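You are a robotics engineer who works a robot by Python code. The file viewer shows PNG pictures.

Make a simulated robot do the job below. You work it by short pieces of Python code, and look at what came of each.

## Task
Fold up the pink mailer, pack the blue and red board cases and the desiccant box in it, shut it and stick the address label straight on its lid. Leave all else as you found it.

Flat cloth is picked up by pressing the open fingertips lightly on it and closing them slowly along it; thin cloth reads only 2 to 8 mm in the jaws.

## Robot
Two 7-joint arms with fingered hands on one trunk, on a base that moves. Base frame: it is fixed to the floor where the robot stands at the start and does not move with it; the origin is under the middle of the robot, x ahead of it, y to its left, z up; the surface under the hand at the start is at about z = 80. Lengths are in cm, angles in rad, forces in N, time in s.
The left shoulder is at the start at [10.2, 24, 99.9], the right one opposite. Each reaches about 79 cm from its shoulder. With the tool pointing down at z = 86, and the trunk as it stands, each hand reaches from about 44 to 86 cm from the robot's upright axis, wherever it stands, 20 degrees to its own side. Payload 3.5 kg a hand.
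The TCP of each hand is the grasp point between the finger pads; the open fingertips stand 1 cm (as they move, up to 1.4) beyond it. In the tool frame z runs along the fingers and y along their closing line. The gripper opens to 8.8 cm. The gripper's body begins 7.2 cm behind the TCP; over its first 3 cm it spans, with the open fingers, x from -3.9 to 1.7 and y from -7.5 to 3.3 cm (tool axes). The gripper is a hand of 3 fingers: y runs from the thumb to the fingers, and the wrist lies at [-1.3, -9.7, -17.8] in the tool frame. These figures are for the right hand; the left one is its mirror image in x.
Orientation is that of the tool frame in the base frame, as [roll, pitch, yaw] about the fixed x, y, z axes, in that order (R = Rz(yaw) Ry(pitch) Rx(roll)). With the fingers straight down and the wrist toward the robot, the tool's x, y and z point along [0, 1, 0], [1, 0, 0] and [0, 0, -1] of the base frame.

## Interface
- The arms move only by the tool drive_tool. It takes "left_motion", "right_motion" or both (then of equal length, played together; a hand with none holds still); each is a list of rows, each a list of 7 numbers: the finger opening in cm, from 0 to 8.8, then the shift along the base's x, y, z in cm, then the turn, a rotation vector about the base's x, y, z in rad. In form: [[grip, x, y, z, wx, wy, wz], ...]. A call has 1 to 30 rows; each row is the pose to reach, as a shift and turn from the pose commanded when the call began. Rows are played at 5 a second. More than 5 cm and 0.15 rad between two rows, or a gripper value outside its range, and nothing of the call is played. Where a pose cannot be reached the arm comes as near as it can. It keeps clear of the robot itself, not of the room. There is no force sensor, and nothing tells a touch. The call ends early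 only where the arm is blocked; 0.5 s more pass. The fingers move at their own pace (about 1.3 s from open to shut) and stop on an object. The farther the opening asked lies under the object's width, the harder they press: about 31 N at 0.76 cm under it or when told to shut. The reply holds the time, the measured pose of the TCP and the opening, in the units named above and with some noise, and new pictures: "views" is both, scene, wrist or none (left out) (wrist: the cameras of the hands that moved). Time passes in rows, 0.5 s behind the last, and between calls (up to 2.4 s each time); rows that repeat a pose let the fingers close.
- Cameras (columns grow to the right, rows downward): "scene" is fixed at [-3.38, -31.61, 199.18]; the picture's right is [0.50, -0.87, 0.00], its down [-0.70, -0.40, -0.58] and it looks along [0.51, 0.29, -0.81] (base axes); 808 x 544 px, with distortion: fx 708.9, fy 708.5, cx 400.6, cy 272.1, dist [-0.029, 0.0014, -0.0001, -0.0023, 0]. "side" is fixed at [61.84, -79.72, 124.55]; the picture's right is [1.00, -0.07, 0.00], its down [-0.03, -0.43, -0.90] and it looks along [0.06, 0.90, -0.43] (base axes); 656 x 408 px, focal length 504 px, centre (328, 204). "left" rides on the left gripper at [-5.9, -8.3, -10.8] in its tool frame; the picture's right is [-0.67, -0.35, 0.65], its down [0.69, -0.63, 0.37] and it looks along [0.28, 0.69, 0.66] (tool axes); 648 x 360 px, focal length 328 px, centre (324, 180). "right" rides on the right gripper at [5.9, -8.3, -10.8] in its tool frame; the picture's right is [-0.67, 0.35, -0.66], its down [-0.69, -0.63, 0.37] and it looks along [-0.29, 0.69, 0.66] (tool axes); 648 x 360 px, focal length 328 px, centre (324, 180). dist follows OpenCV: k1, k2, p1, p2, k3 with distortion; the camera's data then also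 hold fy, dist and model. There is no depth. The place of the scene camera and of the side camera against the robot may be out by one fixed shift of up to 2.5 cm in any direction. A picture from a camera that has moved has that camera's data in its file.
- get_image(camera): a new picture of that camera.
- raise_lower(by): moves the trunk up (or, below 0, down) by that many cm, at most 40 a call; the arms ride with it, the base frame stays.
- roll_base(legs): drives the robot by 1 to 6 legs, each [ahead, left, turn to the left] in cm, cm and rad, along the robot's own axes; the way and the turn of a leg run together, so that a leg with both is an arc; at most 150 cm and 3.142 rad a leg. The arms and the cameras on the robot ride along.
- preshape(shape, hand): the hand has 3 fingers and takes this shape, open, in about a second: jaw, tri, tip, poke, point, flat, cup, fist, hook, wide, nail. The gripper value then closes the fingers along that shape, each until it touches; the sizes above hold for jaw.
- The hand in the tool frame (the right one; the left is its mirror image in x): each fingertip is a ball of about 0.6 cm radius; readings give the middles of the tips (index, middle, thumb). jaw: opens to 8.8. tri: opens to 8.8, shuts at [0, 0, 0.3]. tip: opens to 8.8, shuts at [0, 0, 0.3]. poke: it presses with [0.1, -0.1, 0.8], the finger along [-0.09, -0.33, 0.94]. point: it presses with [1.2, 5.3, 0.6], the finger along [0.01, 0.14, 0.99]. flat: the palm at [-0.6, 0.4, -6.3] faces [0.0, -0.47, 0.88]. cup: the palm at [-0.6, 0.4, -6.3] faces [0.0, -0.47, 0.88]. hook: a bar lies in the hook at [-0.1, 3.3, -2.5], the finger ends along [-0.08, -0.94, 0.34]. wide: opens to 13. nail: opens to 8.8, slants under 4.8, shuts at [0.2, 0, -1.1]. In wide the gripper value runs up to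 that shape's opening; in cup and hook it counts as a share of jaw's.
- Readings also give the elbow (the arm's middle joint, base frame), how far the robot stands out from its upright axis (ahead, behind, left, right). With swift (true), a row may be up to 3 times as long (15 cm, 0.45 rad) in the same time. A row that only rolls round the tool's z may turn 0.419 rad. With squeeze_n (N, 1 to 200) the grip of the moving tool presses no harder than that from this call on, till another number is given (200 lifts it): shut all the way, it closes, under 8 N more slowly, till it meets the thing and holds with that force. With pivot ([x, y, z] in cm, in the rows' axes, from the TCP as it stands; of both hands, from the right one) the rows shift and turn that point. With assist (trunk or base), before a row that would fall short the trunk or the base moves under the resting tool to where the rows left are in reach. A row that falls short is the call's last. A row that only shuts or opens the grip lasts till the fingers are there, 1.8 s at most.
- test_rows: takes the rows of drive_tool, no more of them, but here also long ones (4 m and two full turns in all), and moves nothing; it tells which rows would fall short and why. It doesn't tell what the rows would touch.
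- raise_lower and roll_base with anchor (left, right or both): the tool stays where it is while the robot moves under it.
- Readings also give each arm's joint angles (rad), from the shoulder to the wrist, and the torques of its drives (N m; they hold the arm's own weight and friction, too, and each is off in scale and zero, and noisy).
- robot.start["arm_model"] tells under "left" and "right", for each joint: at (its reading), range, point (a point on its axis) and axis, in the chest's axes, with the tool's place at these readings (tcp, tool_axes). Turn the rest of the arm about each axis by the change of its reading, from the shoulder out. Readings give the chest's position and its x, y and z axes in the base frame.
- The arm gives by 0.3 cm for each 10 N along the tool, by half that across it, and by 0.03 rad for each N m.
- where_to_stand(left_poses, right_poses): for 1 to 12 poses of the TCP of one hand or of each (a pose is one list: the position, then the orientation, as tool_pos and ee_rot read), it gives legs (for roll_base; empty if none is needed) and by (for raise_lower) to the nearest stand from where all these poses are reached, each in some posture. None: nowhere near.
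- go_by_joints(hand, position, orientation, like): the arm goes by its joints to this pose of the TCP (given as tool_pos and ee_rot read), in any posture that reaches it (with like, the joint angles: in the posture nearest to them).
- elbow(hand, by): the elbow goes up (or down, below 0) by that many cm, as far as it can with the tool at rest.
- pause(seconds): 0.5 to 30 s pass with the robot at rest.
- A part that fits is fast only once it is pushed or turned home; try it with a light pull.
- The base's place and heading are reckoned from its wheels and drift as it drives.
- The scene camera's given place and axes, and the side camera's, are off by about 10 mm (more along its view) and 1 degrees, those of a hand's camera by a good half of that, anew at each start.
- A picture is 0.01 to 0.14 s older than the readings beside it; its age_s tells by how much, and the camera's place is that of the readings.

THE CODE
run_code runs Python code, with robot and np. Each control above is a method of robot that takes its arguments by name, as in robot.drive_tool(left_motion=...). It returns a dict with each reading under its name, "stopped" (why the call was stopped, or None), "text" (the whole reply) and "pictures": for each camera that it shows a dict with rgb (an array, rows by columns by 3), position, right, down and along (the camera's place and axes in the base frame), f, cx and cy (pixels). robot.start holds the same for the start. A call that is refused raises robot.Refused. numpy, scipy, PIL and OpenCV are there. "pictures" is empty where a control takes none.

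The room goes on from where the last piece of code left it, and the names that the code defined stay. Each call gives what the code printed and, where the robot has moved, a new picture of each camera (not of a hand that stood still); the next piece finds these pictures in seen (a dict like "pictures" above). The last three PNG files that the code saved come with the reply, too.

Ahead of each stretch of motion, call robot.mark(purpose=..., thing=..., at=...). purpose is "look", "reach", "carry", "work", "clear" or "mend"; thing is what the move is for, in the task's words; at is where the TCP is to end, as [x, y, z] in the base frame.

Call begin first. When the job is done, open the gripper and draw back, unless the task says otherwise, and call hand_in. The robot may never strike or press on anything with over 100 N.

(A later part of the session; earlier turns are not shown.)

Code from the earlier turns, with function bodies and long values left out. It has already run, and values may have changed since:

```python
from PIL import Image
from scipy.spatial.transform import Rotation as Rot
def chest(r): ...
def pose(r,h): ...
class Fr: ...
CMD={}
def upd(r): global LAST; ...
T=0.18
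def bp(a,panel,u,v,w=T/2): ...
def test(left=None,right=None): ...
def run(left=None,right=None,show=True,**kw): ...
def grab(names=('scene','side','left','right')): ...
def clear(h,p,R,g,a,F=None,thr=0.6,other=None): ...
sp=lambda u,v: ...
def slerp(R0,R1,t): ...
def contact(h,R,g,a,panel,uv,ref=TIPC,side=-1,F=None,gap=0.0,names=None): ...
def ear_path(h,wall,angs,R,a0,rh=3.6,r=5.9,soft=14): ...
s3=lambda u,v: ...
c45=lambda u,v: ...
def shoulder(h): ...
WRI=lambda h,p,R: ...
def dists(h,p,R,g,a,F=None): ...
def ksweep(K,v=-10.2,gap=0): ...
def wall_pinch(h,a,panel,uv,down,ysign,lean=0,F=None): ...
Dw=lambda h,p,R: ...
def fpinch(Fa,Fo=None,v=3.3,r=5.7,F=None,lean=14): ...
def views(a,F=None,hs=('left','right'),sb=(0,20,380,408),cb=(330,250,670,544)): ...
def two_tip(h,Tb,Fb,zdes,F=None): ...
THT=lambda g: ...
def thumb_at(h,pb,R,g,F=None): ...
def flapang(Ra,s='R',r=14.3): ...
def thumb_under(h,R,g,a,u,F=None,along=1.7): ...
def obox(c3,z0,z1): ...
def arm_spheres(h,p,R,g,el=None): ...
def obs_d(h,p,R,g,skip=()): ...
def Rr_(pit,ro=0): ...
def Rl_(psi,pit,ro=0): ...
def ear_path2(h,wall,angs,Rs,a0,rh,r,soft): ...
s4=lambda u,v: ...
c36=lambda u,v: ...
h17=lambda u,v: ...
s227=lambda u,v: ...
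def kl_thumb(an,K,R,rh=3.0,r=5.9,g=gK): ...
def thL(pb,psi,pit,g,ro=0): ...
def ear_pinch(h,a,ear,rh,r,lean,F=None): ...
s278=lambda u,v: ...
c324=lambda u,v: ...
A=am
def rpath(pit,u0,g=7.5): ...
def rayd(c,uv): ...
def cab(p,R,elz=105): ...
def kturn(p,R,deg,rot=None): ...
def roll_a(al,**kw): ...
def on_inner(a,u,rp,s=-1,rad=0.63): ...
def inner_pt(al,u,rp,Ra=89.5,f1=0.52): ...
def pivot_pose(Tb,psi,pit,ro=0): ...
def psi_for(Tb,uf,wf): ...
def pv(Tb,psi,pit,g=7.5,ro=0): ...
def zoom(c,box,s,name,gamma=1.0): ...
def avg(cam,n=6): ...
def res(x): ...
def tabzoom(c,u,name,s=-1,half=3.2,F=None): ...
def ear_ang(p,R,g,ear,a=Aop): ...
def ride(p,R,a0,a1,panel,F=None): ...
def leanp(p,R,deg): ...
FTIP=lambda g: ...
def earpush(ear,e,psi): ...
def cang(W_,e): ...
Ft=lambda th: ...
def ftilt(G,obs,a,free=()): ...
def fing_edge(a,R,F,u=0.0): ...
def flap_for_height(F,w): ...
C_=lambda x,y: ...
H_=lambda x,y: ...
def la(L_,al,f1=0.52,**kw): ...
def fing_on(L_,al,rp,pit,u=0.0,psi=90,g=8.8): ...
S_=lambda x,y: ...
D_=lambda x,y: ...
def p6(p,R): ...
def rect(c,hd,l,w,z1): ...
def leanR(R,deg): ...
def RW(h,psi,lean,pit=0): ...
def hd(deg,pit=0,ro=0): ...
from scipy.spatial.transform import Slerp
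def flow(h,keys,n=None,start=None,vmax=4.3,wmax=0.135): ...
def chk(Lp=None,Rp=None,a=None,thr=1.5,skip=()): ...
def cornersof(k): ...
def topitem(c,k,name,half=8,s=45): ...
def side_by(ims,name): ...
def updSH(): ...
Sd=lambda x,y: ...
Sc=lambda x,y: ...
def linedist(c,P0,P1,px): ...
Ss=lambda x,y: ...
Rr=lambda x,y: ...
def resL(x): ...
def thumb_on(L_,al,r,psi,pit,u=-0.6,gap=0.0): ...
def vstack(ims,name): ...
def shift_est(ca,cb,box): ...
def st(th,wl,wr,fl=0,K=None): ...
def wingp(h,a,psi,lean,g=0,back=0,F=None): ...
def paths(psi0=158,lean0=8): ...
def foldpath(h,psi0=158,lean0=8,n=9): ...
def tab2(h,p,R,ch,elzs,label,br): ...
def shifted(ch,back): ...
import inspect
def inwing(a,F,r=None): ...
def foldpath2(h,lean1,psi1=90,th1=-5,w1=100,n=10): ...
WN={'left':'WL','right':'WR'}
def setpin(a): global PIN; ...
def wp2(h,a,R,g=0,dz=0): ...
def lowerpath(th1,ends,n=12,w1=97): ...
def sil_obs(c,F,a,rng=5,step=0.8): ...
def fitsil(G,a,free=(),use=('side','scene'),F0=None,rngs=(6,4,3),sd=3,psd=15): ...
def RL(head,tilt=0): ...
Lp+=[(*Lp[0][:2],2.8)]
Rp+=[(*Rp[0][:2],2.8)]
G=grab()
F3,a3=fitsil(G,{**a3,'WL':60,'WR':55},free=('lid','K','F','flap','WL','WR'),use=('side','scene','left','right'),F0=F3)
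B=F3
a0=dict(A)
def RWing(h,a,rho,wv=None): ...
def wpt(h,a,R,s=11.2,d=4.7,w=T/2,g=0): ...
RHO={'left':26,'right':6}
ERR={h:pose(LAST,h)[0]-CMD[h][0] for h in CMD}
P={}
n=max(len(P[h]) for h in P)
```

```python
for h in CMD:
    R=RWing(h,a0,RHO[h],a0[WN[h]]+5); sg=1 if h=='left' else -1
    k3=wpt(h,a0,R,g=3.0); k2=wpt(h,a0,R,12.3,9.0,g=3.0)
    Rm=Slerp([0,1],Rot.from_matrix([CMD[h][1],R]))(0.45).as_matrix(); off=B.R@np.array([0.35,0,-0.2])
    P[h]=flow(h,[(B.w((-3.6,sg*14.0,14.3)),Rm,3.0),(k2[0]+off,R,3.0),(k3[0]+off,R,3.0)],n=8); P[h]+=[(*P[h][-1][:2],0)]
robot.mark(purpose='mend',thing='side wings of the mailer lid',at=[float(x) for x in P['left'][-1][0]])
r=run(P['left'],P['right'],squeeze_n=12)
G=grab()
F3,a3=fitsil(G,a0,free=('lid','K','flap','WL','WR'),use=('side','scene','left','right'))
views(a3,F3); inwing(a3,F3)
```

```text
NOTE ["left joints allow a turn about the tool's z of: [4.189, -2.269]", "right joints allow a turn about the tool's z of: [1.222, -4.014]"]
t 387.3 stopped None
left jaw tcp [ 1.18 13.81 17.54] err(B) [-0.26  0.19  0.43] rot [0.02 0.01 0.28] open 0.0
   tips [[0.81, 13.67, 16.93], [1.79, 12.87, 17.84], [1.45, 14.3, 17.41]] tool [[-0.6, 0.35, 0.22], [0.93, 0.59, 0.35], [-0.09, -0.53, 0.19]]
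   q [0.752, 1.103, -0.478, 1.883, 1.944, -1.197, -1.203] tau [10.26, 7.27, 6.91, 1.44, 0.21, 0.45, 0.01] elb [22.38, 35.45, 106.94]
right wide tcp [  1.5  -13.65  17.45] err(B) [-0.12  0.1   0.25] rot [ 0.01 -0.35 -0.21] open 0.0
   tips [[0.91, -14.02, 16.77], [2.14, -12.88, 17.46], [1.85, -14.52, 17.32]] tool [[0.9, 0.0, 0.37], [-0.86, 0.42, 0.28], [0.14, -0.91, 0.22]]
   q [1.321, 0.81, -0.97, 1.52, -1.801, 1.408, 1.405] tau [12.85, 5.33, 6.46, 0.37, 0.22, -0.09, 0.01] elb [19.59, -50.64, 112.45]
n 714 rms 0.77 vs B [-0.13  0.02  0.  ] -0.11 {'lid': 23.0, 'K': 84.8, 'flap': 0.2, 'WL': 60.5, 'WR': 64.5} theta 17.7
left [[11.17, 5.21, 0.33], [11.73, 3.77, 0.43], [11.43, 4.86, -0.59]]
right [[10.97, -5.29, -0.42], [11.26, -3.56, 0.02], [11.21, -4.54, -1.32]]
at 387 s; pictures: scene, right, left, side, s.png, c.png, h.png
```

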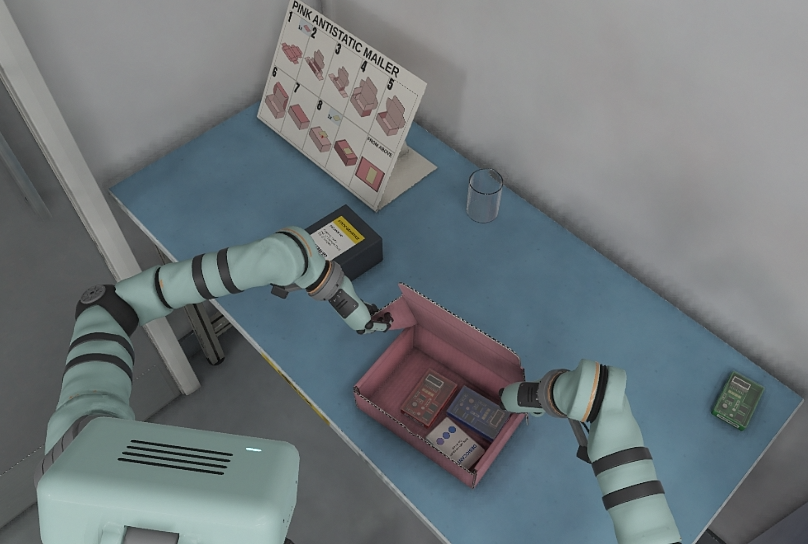

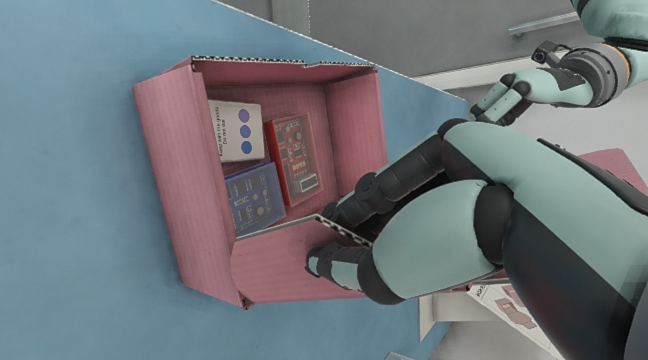

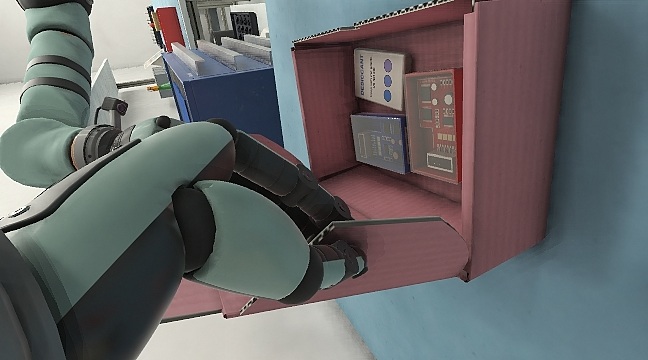

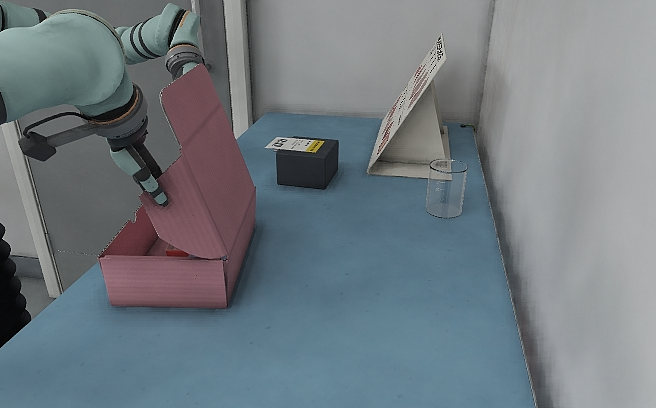

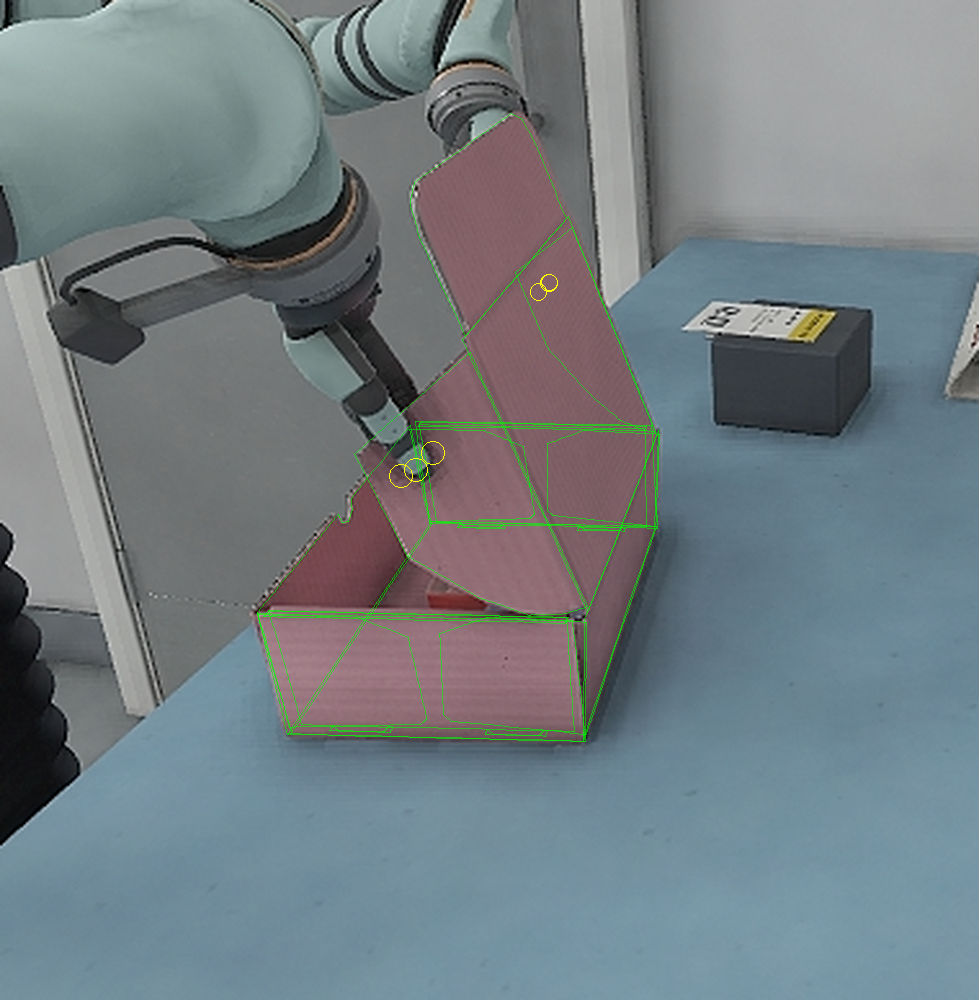

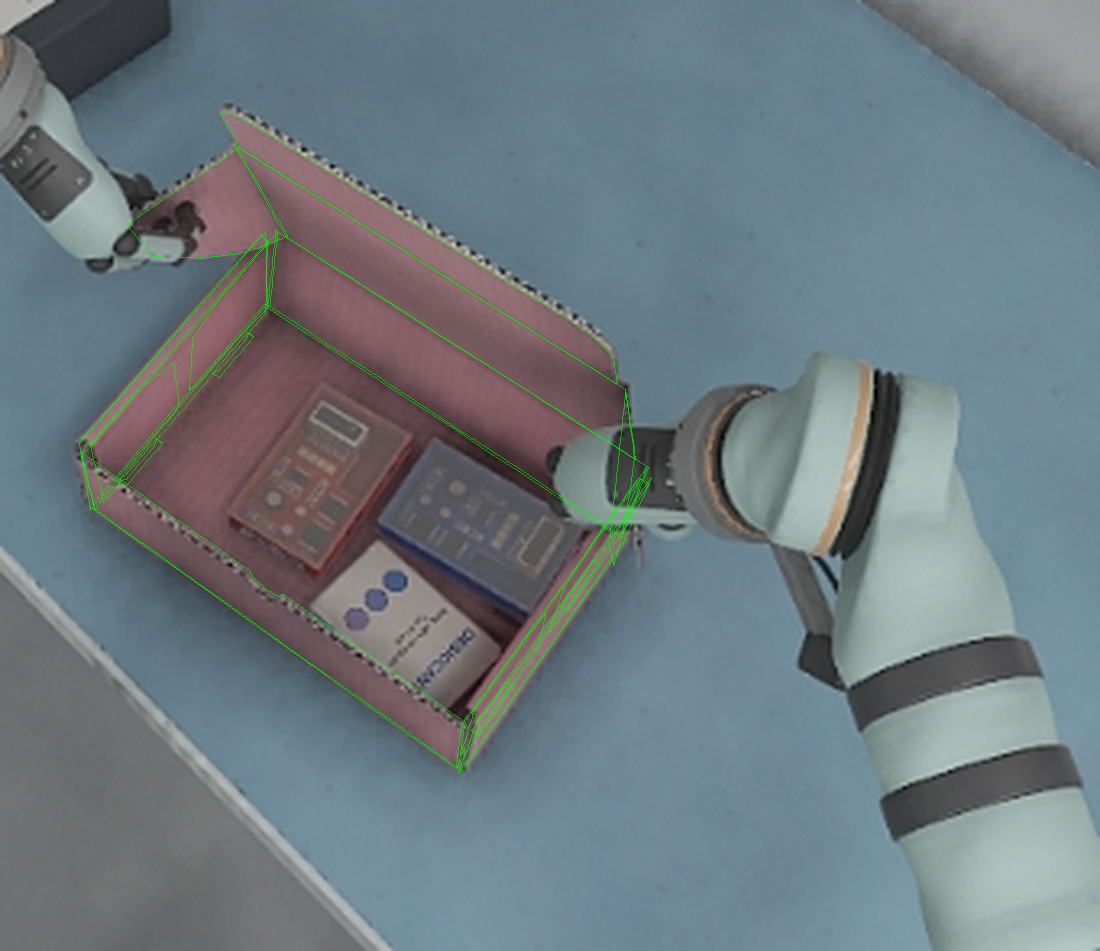

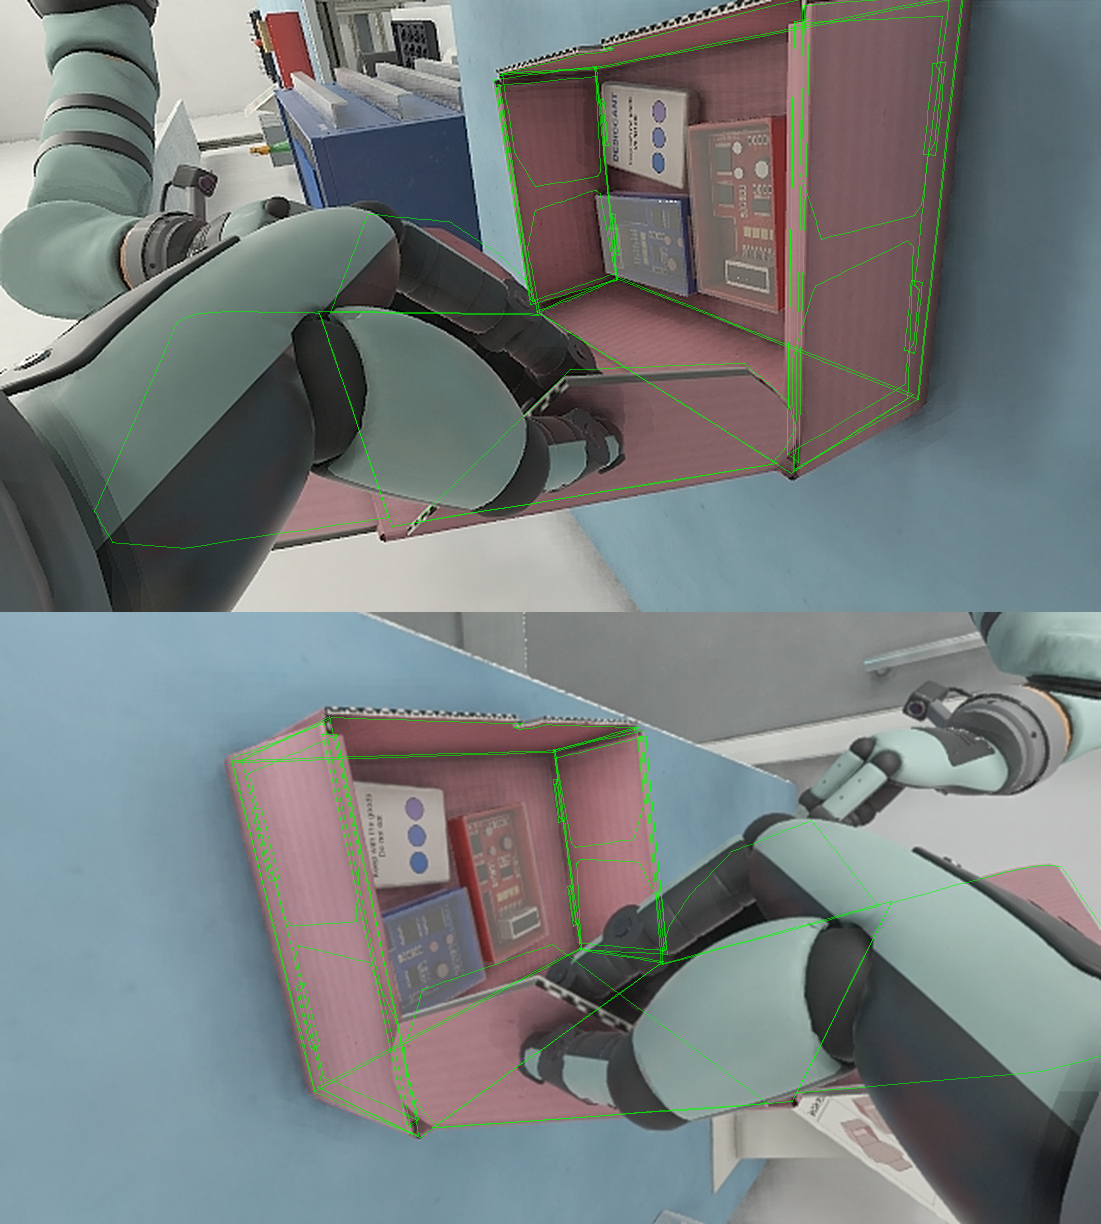

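```python
B=F3; A.update(K=85.2,lid=22.5,WL=59,WR=54.5,flap=0); acur=dict(A); th0=A['K']+A['lid']-90; setpin(acur); print(PIN); inwing(acur,B)
wv0={'left':a0['WL']+5,'right':a0['WR']+5}; Lp=[];Rp=[];As=[]
n=7; wt=np.ones(n); wt[0]=0.6; wt[-1]=0.6
for t in np.cumsum(wt)/wt.sum():
    a=st(th0+(10-th0)*min(1,t*2.5),59+(100-59)*t,54.5+(101-54.5)*t); As.append(a)
    for h,L in(('left',Lp),('right',Rp)): L.append(wp2(h,a,RWing(h,a,RHO[h],wv0[h]+(92-wv0[h])*t),dz=-0.15))
chk(Lp[::2],Rp[::2],As[::2],thr=1.5); test(Lp,Rp)
robot.mark(purpose='work',thing='side wings of the mailer lid',at=[float(x) for x in Lp[-1][0]])
r=run(Lp,Rp)
G=grab()
F3,a3=fitsil(G,As[-1],free=('lid','K','flap','WL','WR'),use=('side','scene','left','right'))
views(a3,F3); inwing(a3,F3)
```

```text
{'left': array([26.56, 15.74,  0.13,  1.  ]), 'right': array([ 26.54, -15.72,   0.23,   1.  ])}
left [[11.15, 5.16, 0.45], [11.71, 3.71, 0.5], [11.41, 4.83, -0.48]]
right [[10.94, -5.26, 0.47], [11.23, -3.47, 0.61], [11.19, -4.68, -0.54]]
0 L [ 1.7 13.3 17.2] Dw40 ['WL:thtip -0.10']  R [  1.9 -13.5  17.2] Dw48 ['WR:thtip -0.21']
1 L [ 2.4 12.4 17.8] Dw40 ['WL:thtip -0.08']  R [  2.5 -12.4  17.8] Dw49 ['WR:thtip -0.19']
2 L [ 2.3 11.3 17.7] Dw39 ['WL:thtip -0.08']  R [  2.4 -11.2  17.8] Dw47 ['WR:thtip -0.18']
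3 L [ 2.3 10.5 17.7] Dw38 ['WL:thtip -0.08']  R [  2.5 -10.3  17.8] Dw46 ['WR:thtip -0.18']
every row is in reach
left fingertips at the last pose, as now bent (base frame): [[48.3, -0.7, 97.5], [49.5, -1.0, 98.3], [48.8, 0.2, 97.9]]
right fingertips at the last pose, as now bent (base frame): [[46.1, -20.9, 97.7], [47.6, -20.8, 98.1], [46.6, -21.9, 98.0]]
NOTE ["left joints allow a turn about the tool's z of: [4.014, -2.269]", "right joints allow a turn about the tool's z of: [0.698, -6.283]"]
t 389.3 stopped None
left jaw tcp [ 1.82 10.67 18.09] err(B) [-0.51  0.19  0.35] rot [-0.1  -0.05  0.64] open 0.0
   tips [[1.53, 10.17, 17.5], [2.77, 10.32, 18.38], [1.9, 11.29, 17.73]] tool [[-0.6, 0.49, 0.3], [0.92, 0.4, 0.32], [-0.12, -0.61, 0.35]]
   q [0.848, 1.068, -0.597, 1.997, 1.504, -1.105, -0.429] tau [11.59, 5.27, 6.67, 2.02, 0.35, 0.69, -0.02] elb [24.2, 33.78, 107.24]
right wide tcp [  2.19 -10.24  17.99] err(B) [-0.29  0.08  0.21] rot [ 0.22 -0.34 -0.01] open 0.0
   tips [[2.17, -10.05, 17.73], [3.11, -9.98, 18.05], [2.13, -11.09, 17.78]] tool [[0.1, 0.19, 0.24], [-0.89, 0.3, 0.2], [0.09, -0.85, 0.19]]
   q [1.285, 0.749, -0.918, 1.576, -1.977, 1.262, 2.084] tau [14.26, 3.27, 6.7, 0.93, 0.31, -0.35, 0.05] elb [20.37, -49.6, 110.9]
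n 662 rms 0.65 vs B [0.33 0.02 0.  ] 0.79 {'lid': 15.7, 'K': 85.6, 'flap': 1.3, 'WL': 99.9, 'WR': 102.6} theta 11.3
left [[11.02, 5.36, 0.35], [11.64, 3.97, 0.45], [11.18, 4.75, -0.68]]
right [[11.19, -4.98, 0.21], [11.31, -4.03, 0.48], [11.24, -4.8, -0.81]]
at 389 s; pictures: scene, right, left, side, s.png, c.png, h.png
```

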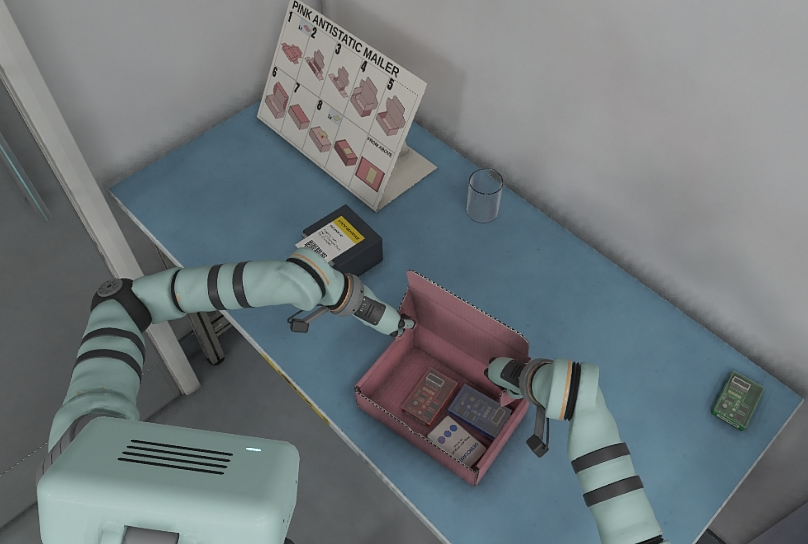

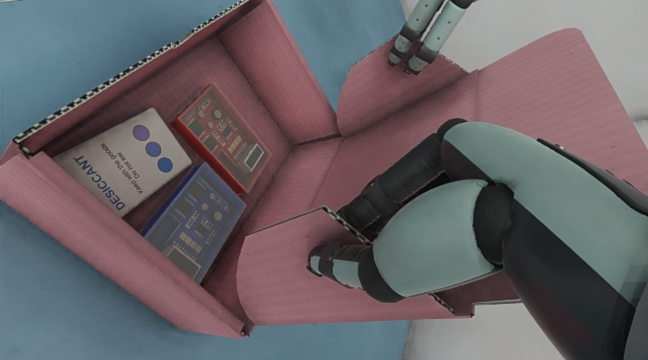

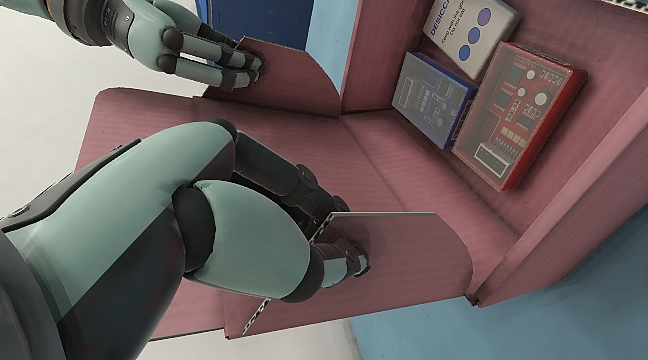

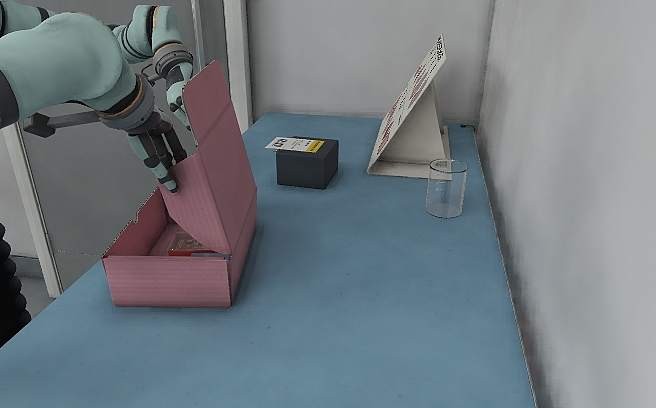

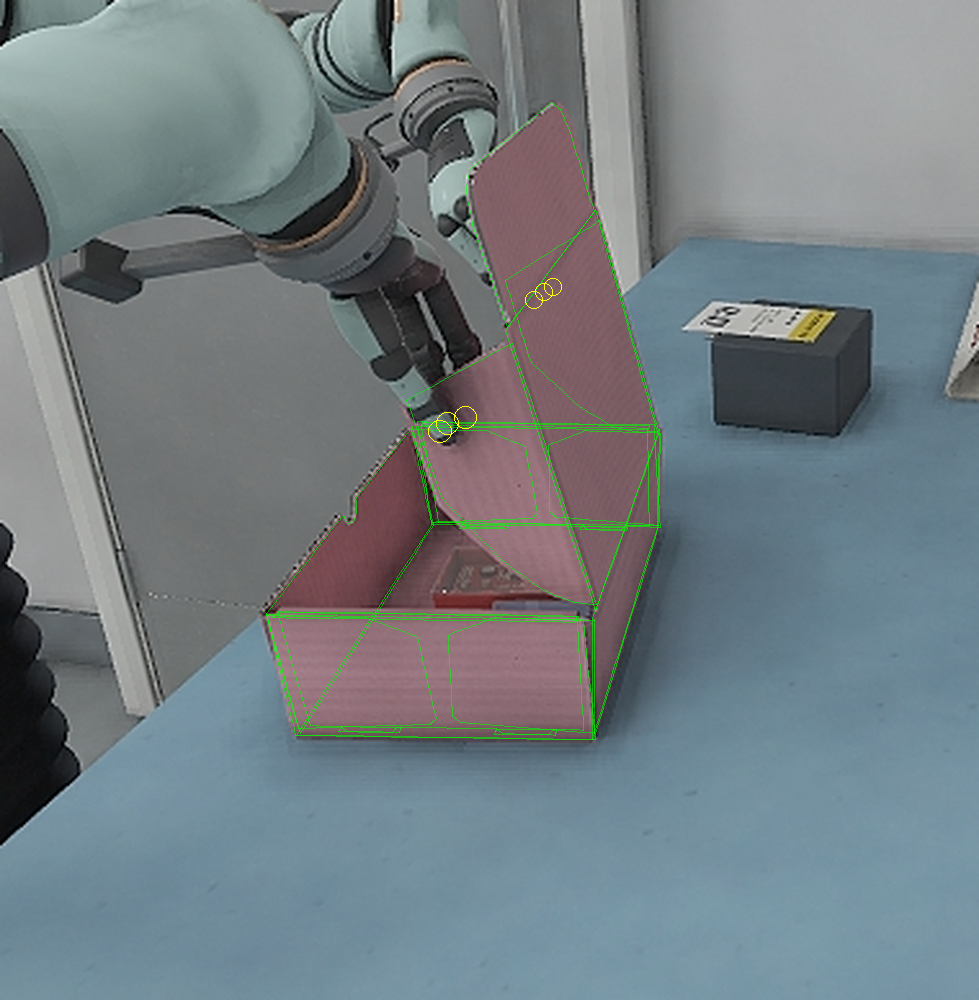

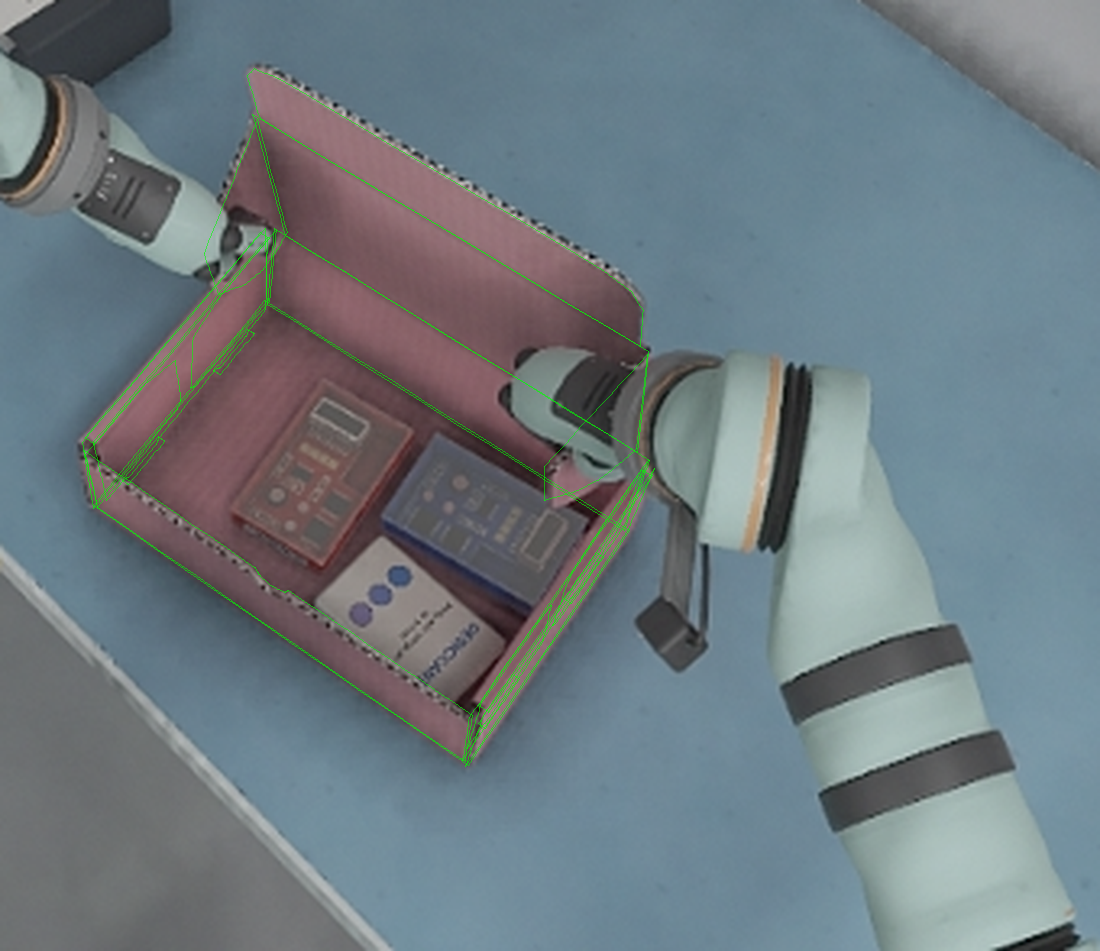

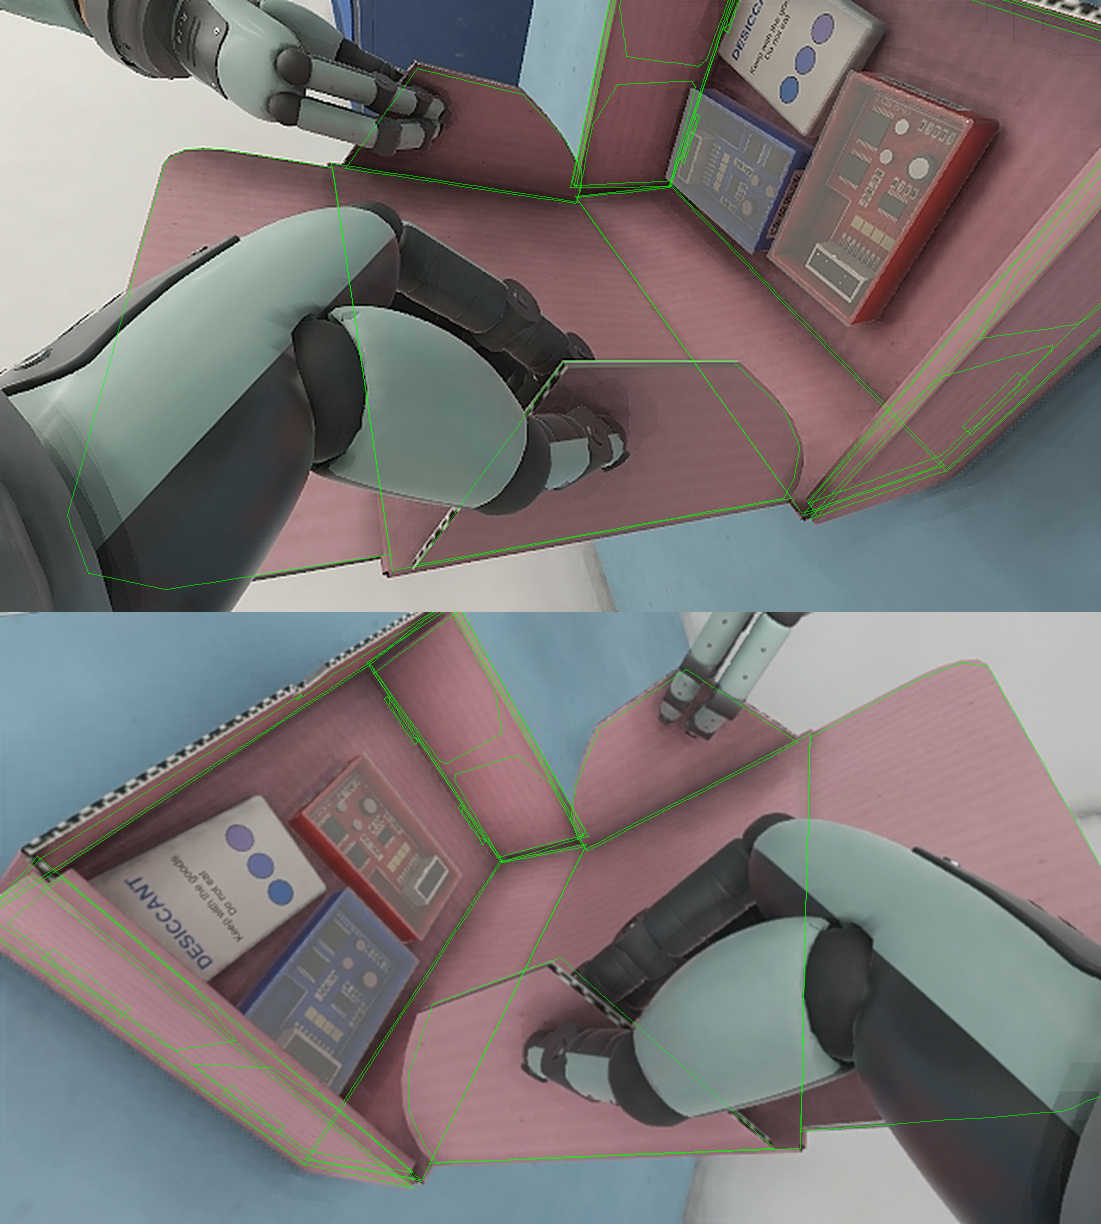

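```python
B=F3; A.update(K=85.5,lid=15.8,WL=100,WR=100.5,flap=0); acur=dict(A); th0=A['K']+A['lid']-90; setpin(acur); print(PIN)
def slerp(Ra,Rb,t): return Slerp([0,1],Rot.from_matrix([Ra,Rb]))(t).as_matrix()
Lp=[];Rp=[];As=[]; n=10; wt=np.ones(n); wt[0]=0.6; wt[-1]=0.6
for t in np.cumsum(wt)/wt.sum():
    k=np.clip((t-0.6)/0.4,0,1); a=st(th0+(49-th0)*t,100-6*k,100.5-8*k); As.append(a)
    Lp.append(wp2('left',a,slerp(CMD['left'][1],RW('left',90,75),t),dz=-0.05)); Rp.append(wp2('right',a,slerp(CMD['right'][1],RW('right',99,53,4),t),dz=-0.05))
chk(Lp[1::2],Rp[1::2],As[1::2],thr=2.5); test(Lp,Rp)
for fl in(40,45,50,55,60,65): print(fl,clear('left',*Lp[-1],{**As[-1],'flap':fl},thr=1.5))
ch=chest(LAST)
for nm,pt,ln in(('start',(-7,0,24),10),('mid',(-9,0,18),22),('end',(-8.5,0,10),35)):
    for ps in(90,100): p=B.w(pt); R=RW('right',ps,ln,20); tab2('right',p,R,ch,(96,102,108,114),'%s psi%d ln%d Dw%.0f'%(nm,ps,ln,Dw('right',p,R)),1)
print(B.R.T@RW('right',90,0,20))
```

```text
{'left': array([26.53, 15.68,  0.19,  1.  ]), 'right': array([ 26.57, -15.91,   0.18,   1.  ])}
0 L [ 1.  10.4 16.9] Dw35 ['WL:thtip -0.15']  R [  0.9 -10.4  16.9] Dw44 ['flap:palm 2.34', 'WR:thtip -0.13']
1 L [-0.2 10.4 15.7] Dw33 ['WL:thtip -0.15']  R [ -0.3 -10.4  15.7] Dw41 ['flap:palm 2.32', 'WR:thtip -0.14']
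2 L [-1.3 10.4 14.4] Dw31 ['WL:thtip -0.15']  R [ -1.4 -10.4  14.3] Dw39 ['flap:palm 2.26', 'WR:thtip -0.15']
3 L [-2.1 10.7 12.8] Dw31 ['WL:thtip -0.14']  R [ -2.3 -10.7  12.8] Dw37 ['flap:palm 2.31', 'WR:thtip -0.14']
4 L [-2.7 10.9 11.6] Dw32 ['WL:thtip -0.14']  R [ -2.8 -11.   11.5] Dw36 ['flap:palm 2.33', 'WR:thtip -0.14']
every row is in reach
left fingertips at the last pose, as now bent (base frame): [[43.9, 0.1, 91.2], [44.3, 0.1, 92.7], [44.2, 1.1, 91.7]]
right fingertips at the last pose, as now bent (base frame): [[42.0, -21.0, 91.6], [42.5, -20.8, 92.5], [42.0, -22.0, 91.8]]
40 ['WL:thtip -0.14']
45 ['flap:palm 1.23', 'WL:thtip -0.14']
50 ['flap:palm 0.72', 'WL:thtip -0.14']
55 ['flap:palm 0.27', 'WL:thtip -0.14']
60 ['flap:palm -0.08', 'WL:thtip -0.14']
65 ['flap:palm -0.68', 'WL:thtip -0.14']
start psi90 ln10 Dw42 | 96: - | 102 [-2.17 1.49 2.14] | 108 [-1.85 1.14 2.28] | 114 [-1.56 0.86 2.33]
start psi100 ln10 Dw44 | 96: - | 102 [-2.18 1.70 1.85] | 108 [-1.76 1.32 1.99] | 114 [-1.41 1.03 1.99]
mid psi90 ln22 Dw38 | 96 [-2.39 1.40 2.03] | 102 [-2.16 1.05 2.27] | 108 [-2.00 0.77 2.44] | 114 [-1.87 0.51 2.60]
mid psi100 ln22 Dw40 | 96 [-2.39 1.63 1.74] | 102 [-2.05 1.23 1.97] | 108 [-1.79 0.93 2.09] | 114 [-1.54 0.66 2.12]
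end psi90 ln35 Dw38 | 96 [-2.36 0.86 2.08] | 102 [-2.33 0.59 2.41] | 108 [-2.51 0.37 2.88] | 114 [3.09 0.26 -2.49]
end psi100 ln35 Dw39 | 96 [-2.27 1.08 1.78] | 102 [-2.09 0.77 2.01] | 108 [-1.98 0.49 2.23] | 114 [-2.00 0.23 2.55]
[[-1.    0.    0.  ]
 [ 0.    0.94  0.34]
 [ 0.    0.34 -0.94]]
at 389 s; pictures: scene, side
```

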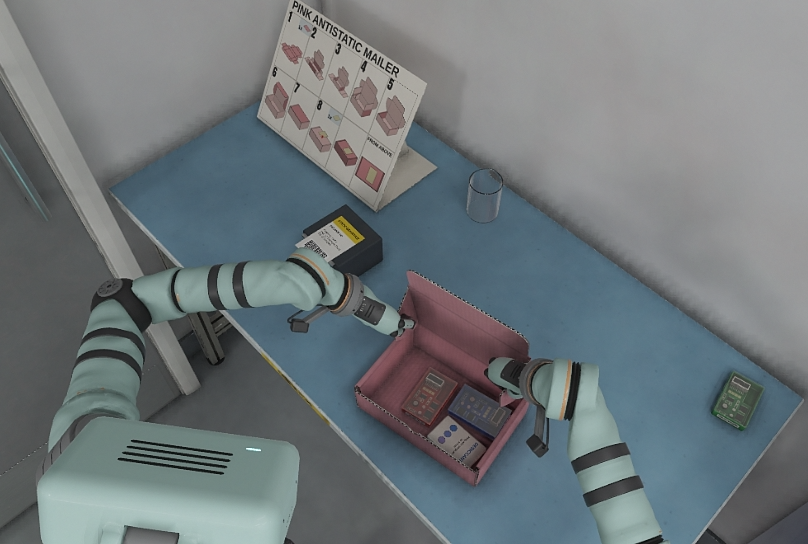

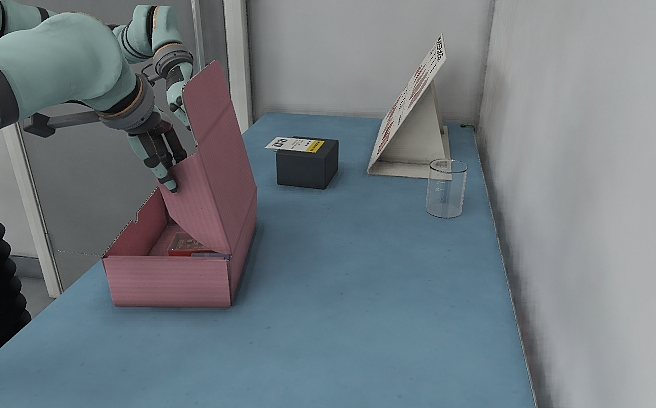

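```python
robot.mark(purpose='work',thing='lid of the pink mailer',at=[float(x) for x in Lp[-1][0]])
r=run(Lp+[Lp[-1]],Rp+[(*Rp[-1][:2],2.6)])
G=grab()
F3,a3=fitsil(G,{**As[-1],'WR':88},free=('lid','K','F','flap'),use=('side','scene','left','right'))
views(a3,F3); inwing(a3,F3)
```

```text
NOTE ["left joints allow a turn about the tool's z of: [3.665, -1.571]", "right joints allow a turn about the tool's z of: [0.524, -2.967]"]
t 393.0 stopped None
left jaw tcp [-3.02 11.1  11.85] err(B) [-0.35  0.21  0.29] rot [-0.17 -0.06  0.35] open 0.0
   tips [[-2.88, 10.68, 11.14], [-2.47, 10.59, 12.76], [-2.76, 11.77, 11.76]] tool [[-0.65, 0.42, 0.32], [1.02, 0.51, 0.3], [-0.02, -0.67, 0.28]]
   q [0.188, 0.822, -0.452, 2.208, 0.375, -0.525, -0.752] tau [4.94, 5.06, 3.76, 3.9, 0.18, 0.36, 0.07] elb [10.19, 34.17, 94.54]
right wide tcp [ -3.2  -10.91  11.81] err(B) [-0.38  0.12  0.3 ] rot [ 0.03 -0.06 -0.13] open 2.45
   tips [[-3.53, -9.03, 11.02], [-2.67, -8.93, 12.21], [-2.77, -12.8, 11.77]] tool [[0.53, 1.97, 0.34], [-0.93, 1.84, 0.31], [0.07, -1.92, 0.23]]
   q [0.909, 0.881, -0.967, 2.051, -2.604, 0.808, 2.182] tau [10.06, 4.67, 6.08, 1.67, -0.1, -0.42, -0.01] elb [12.51, -54.4, 103.96]
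n 624 rms 0.66 vs B [-0.02  0.04  0.  ] -0.45 {'lid': 51.4, 'K': 85.8, 'F': 86.4, 'flap': -0.7} theta 47.2
left [[10.8, 5.36, 0.41], [11.6, 3.9, 0.59], [11.14, 4.76, -0.65]]
right [[11.09, -5.67, 2.49], [11.26, -4.22, 2.54], [11.02, -4.72, -1.31]]
at 393 s; pictures: scene, right, left, side, s.png, c.png, h.png
```

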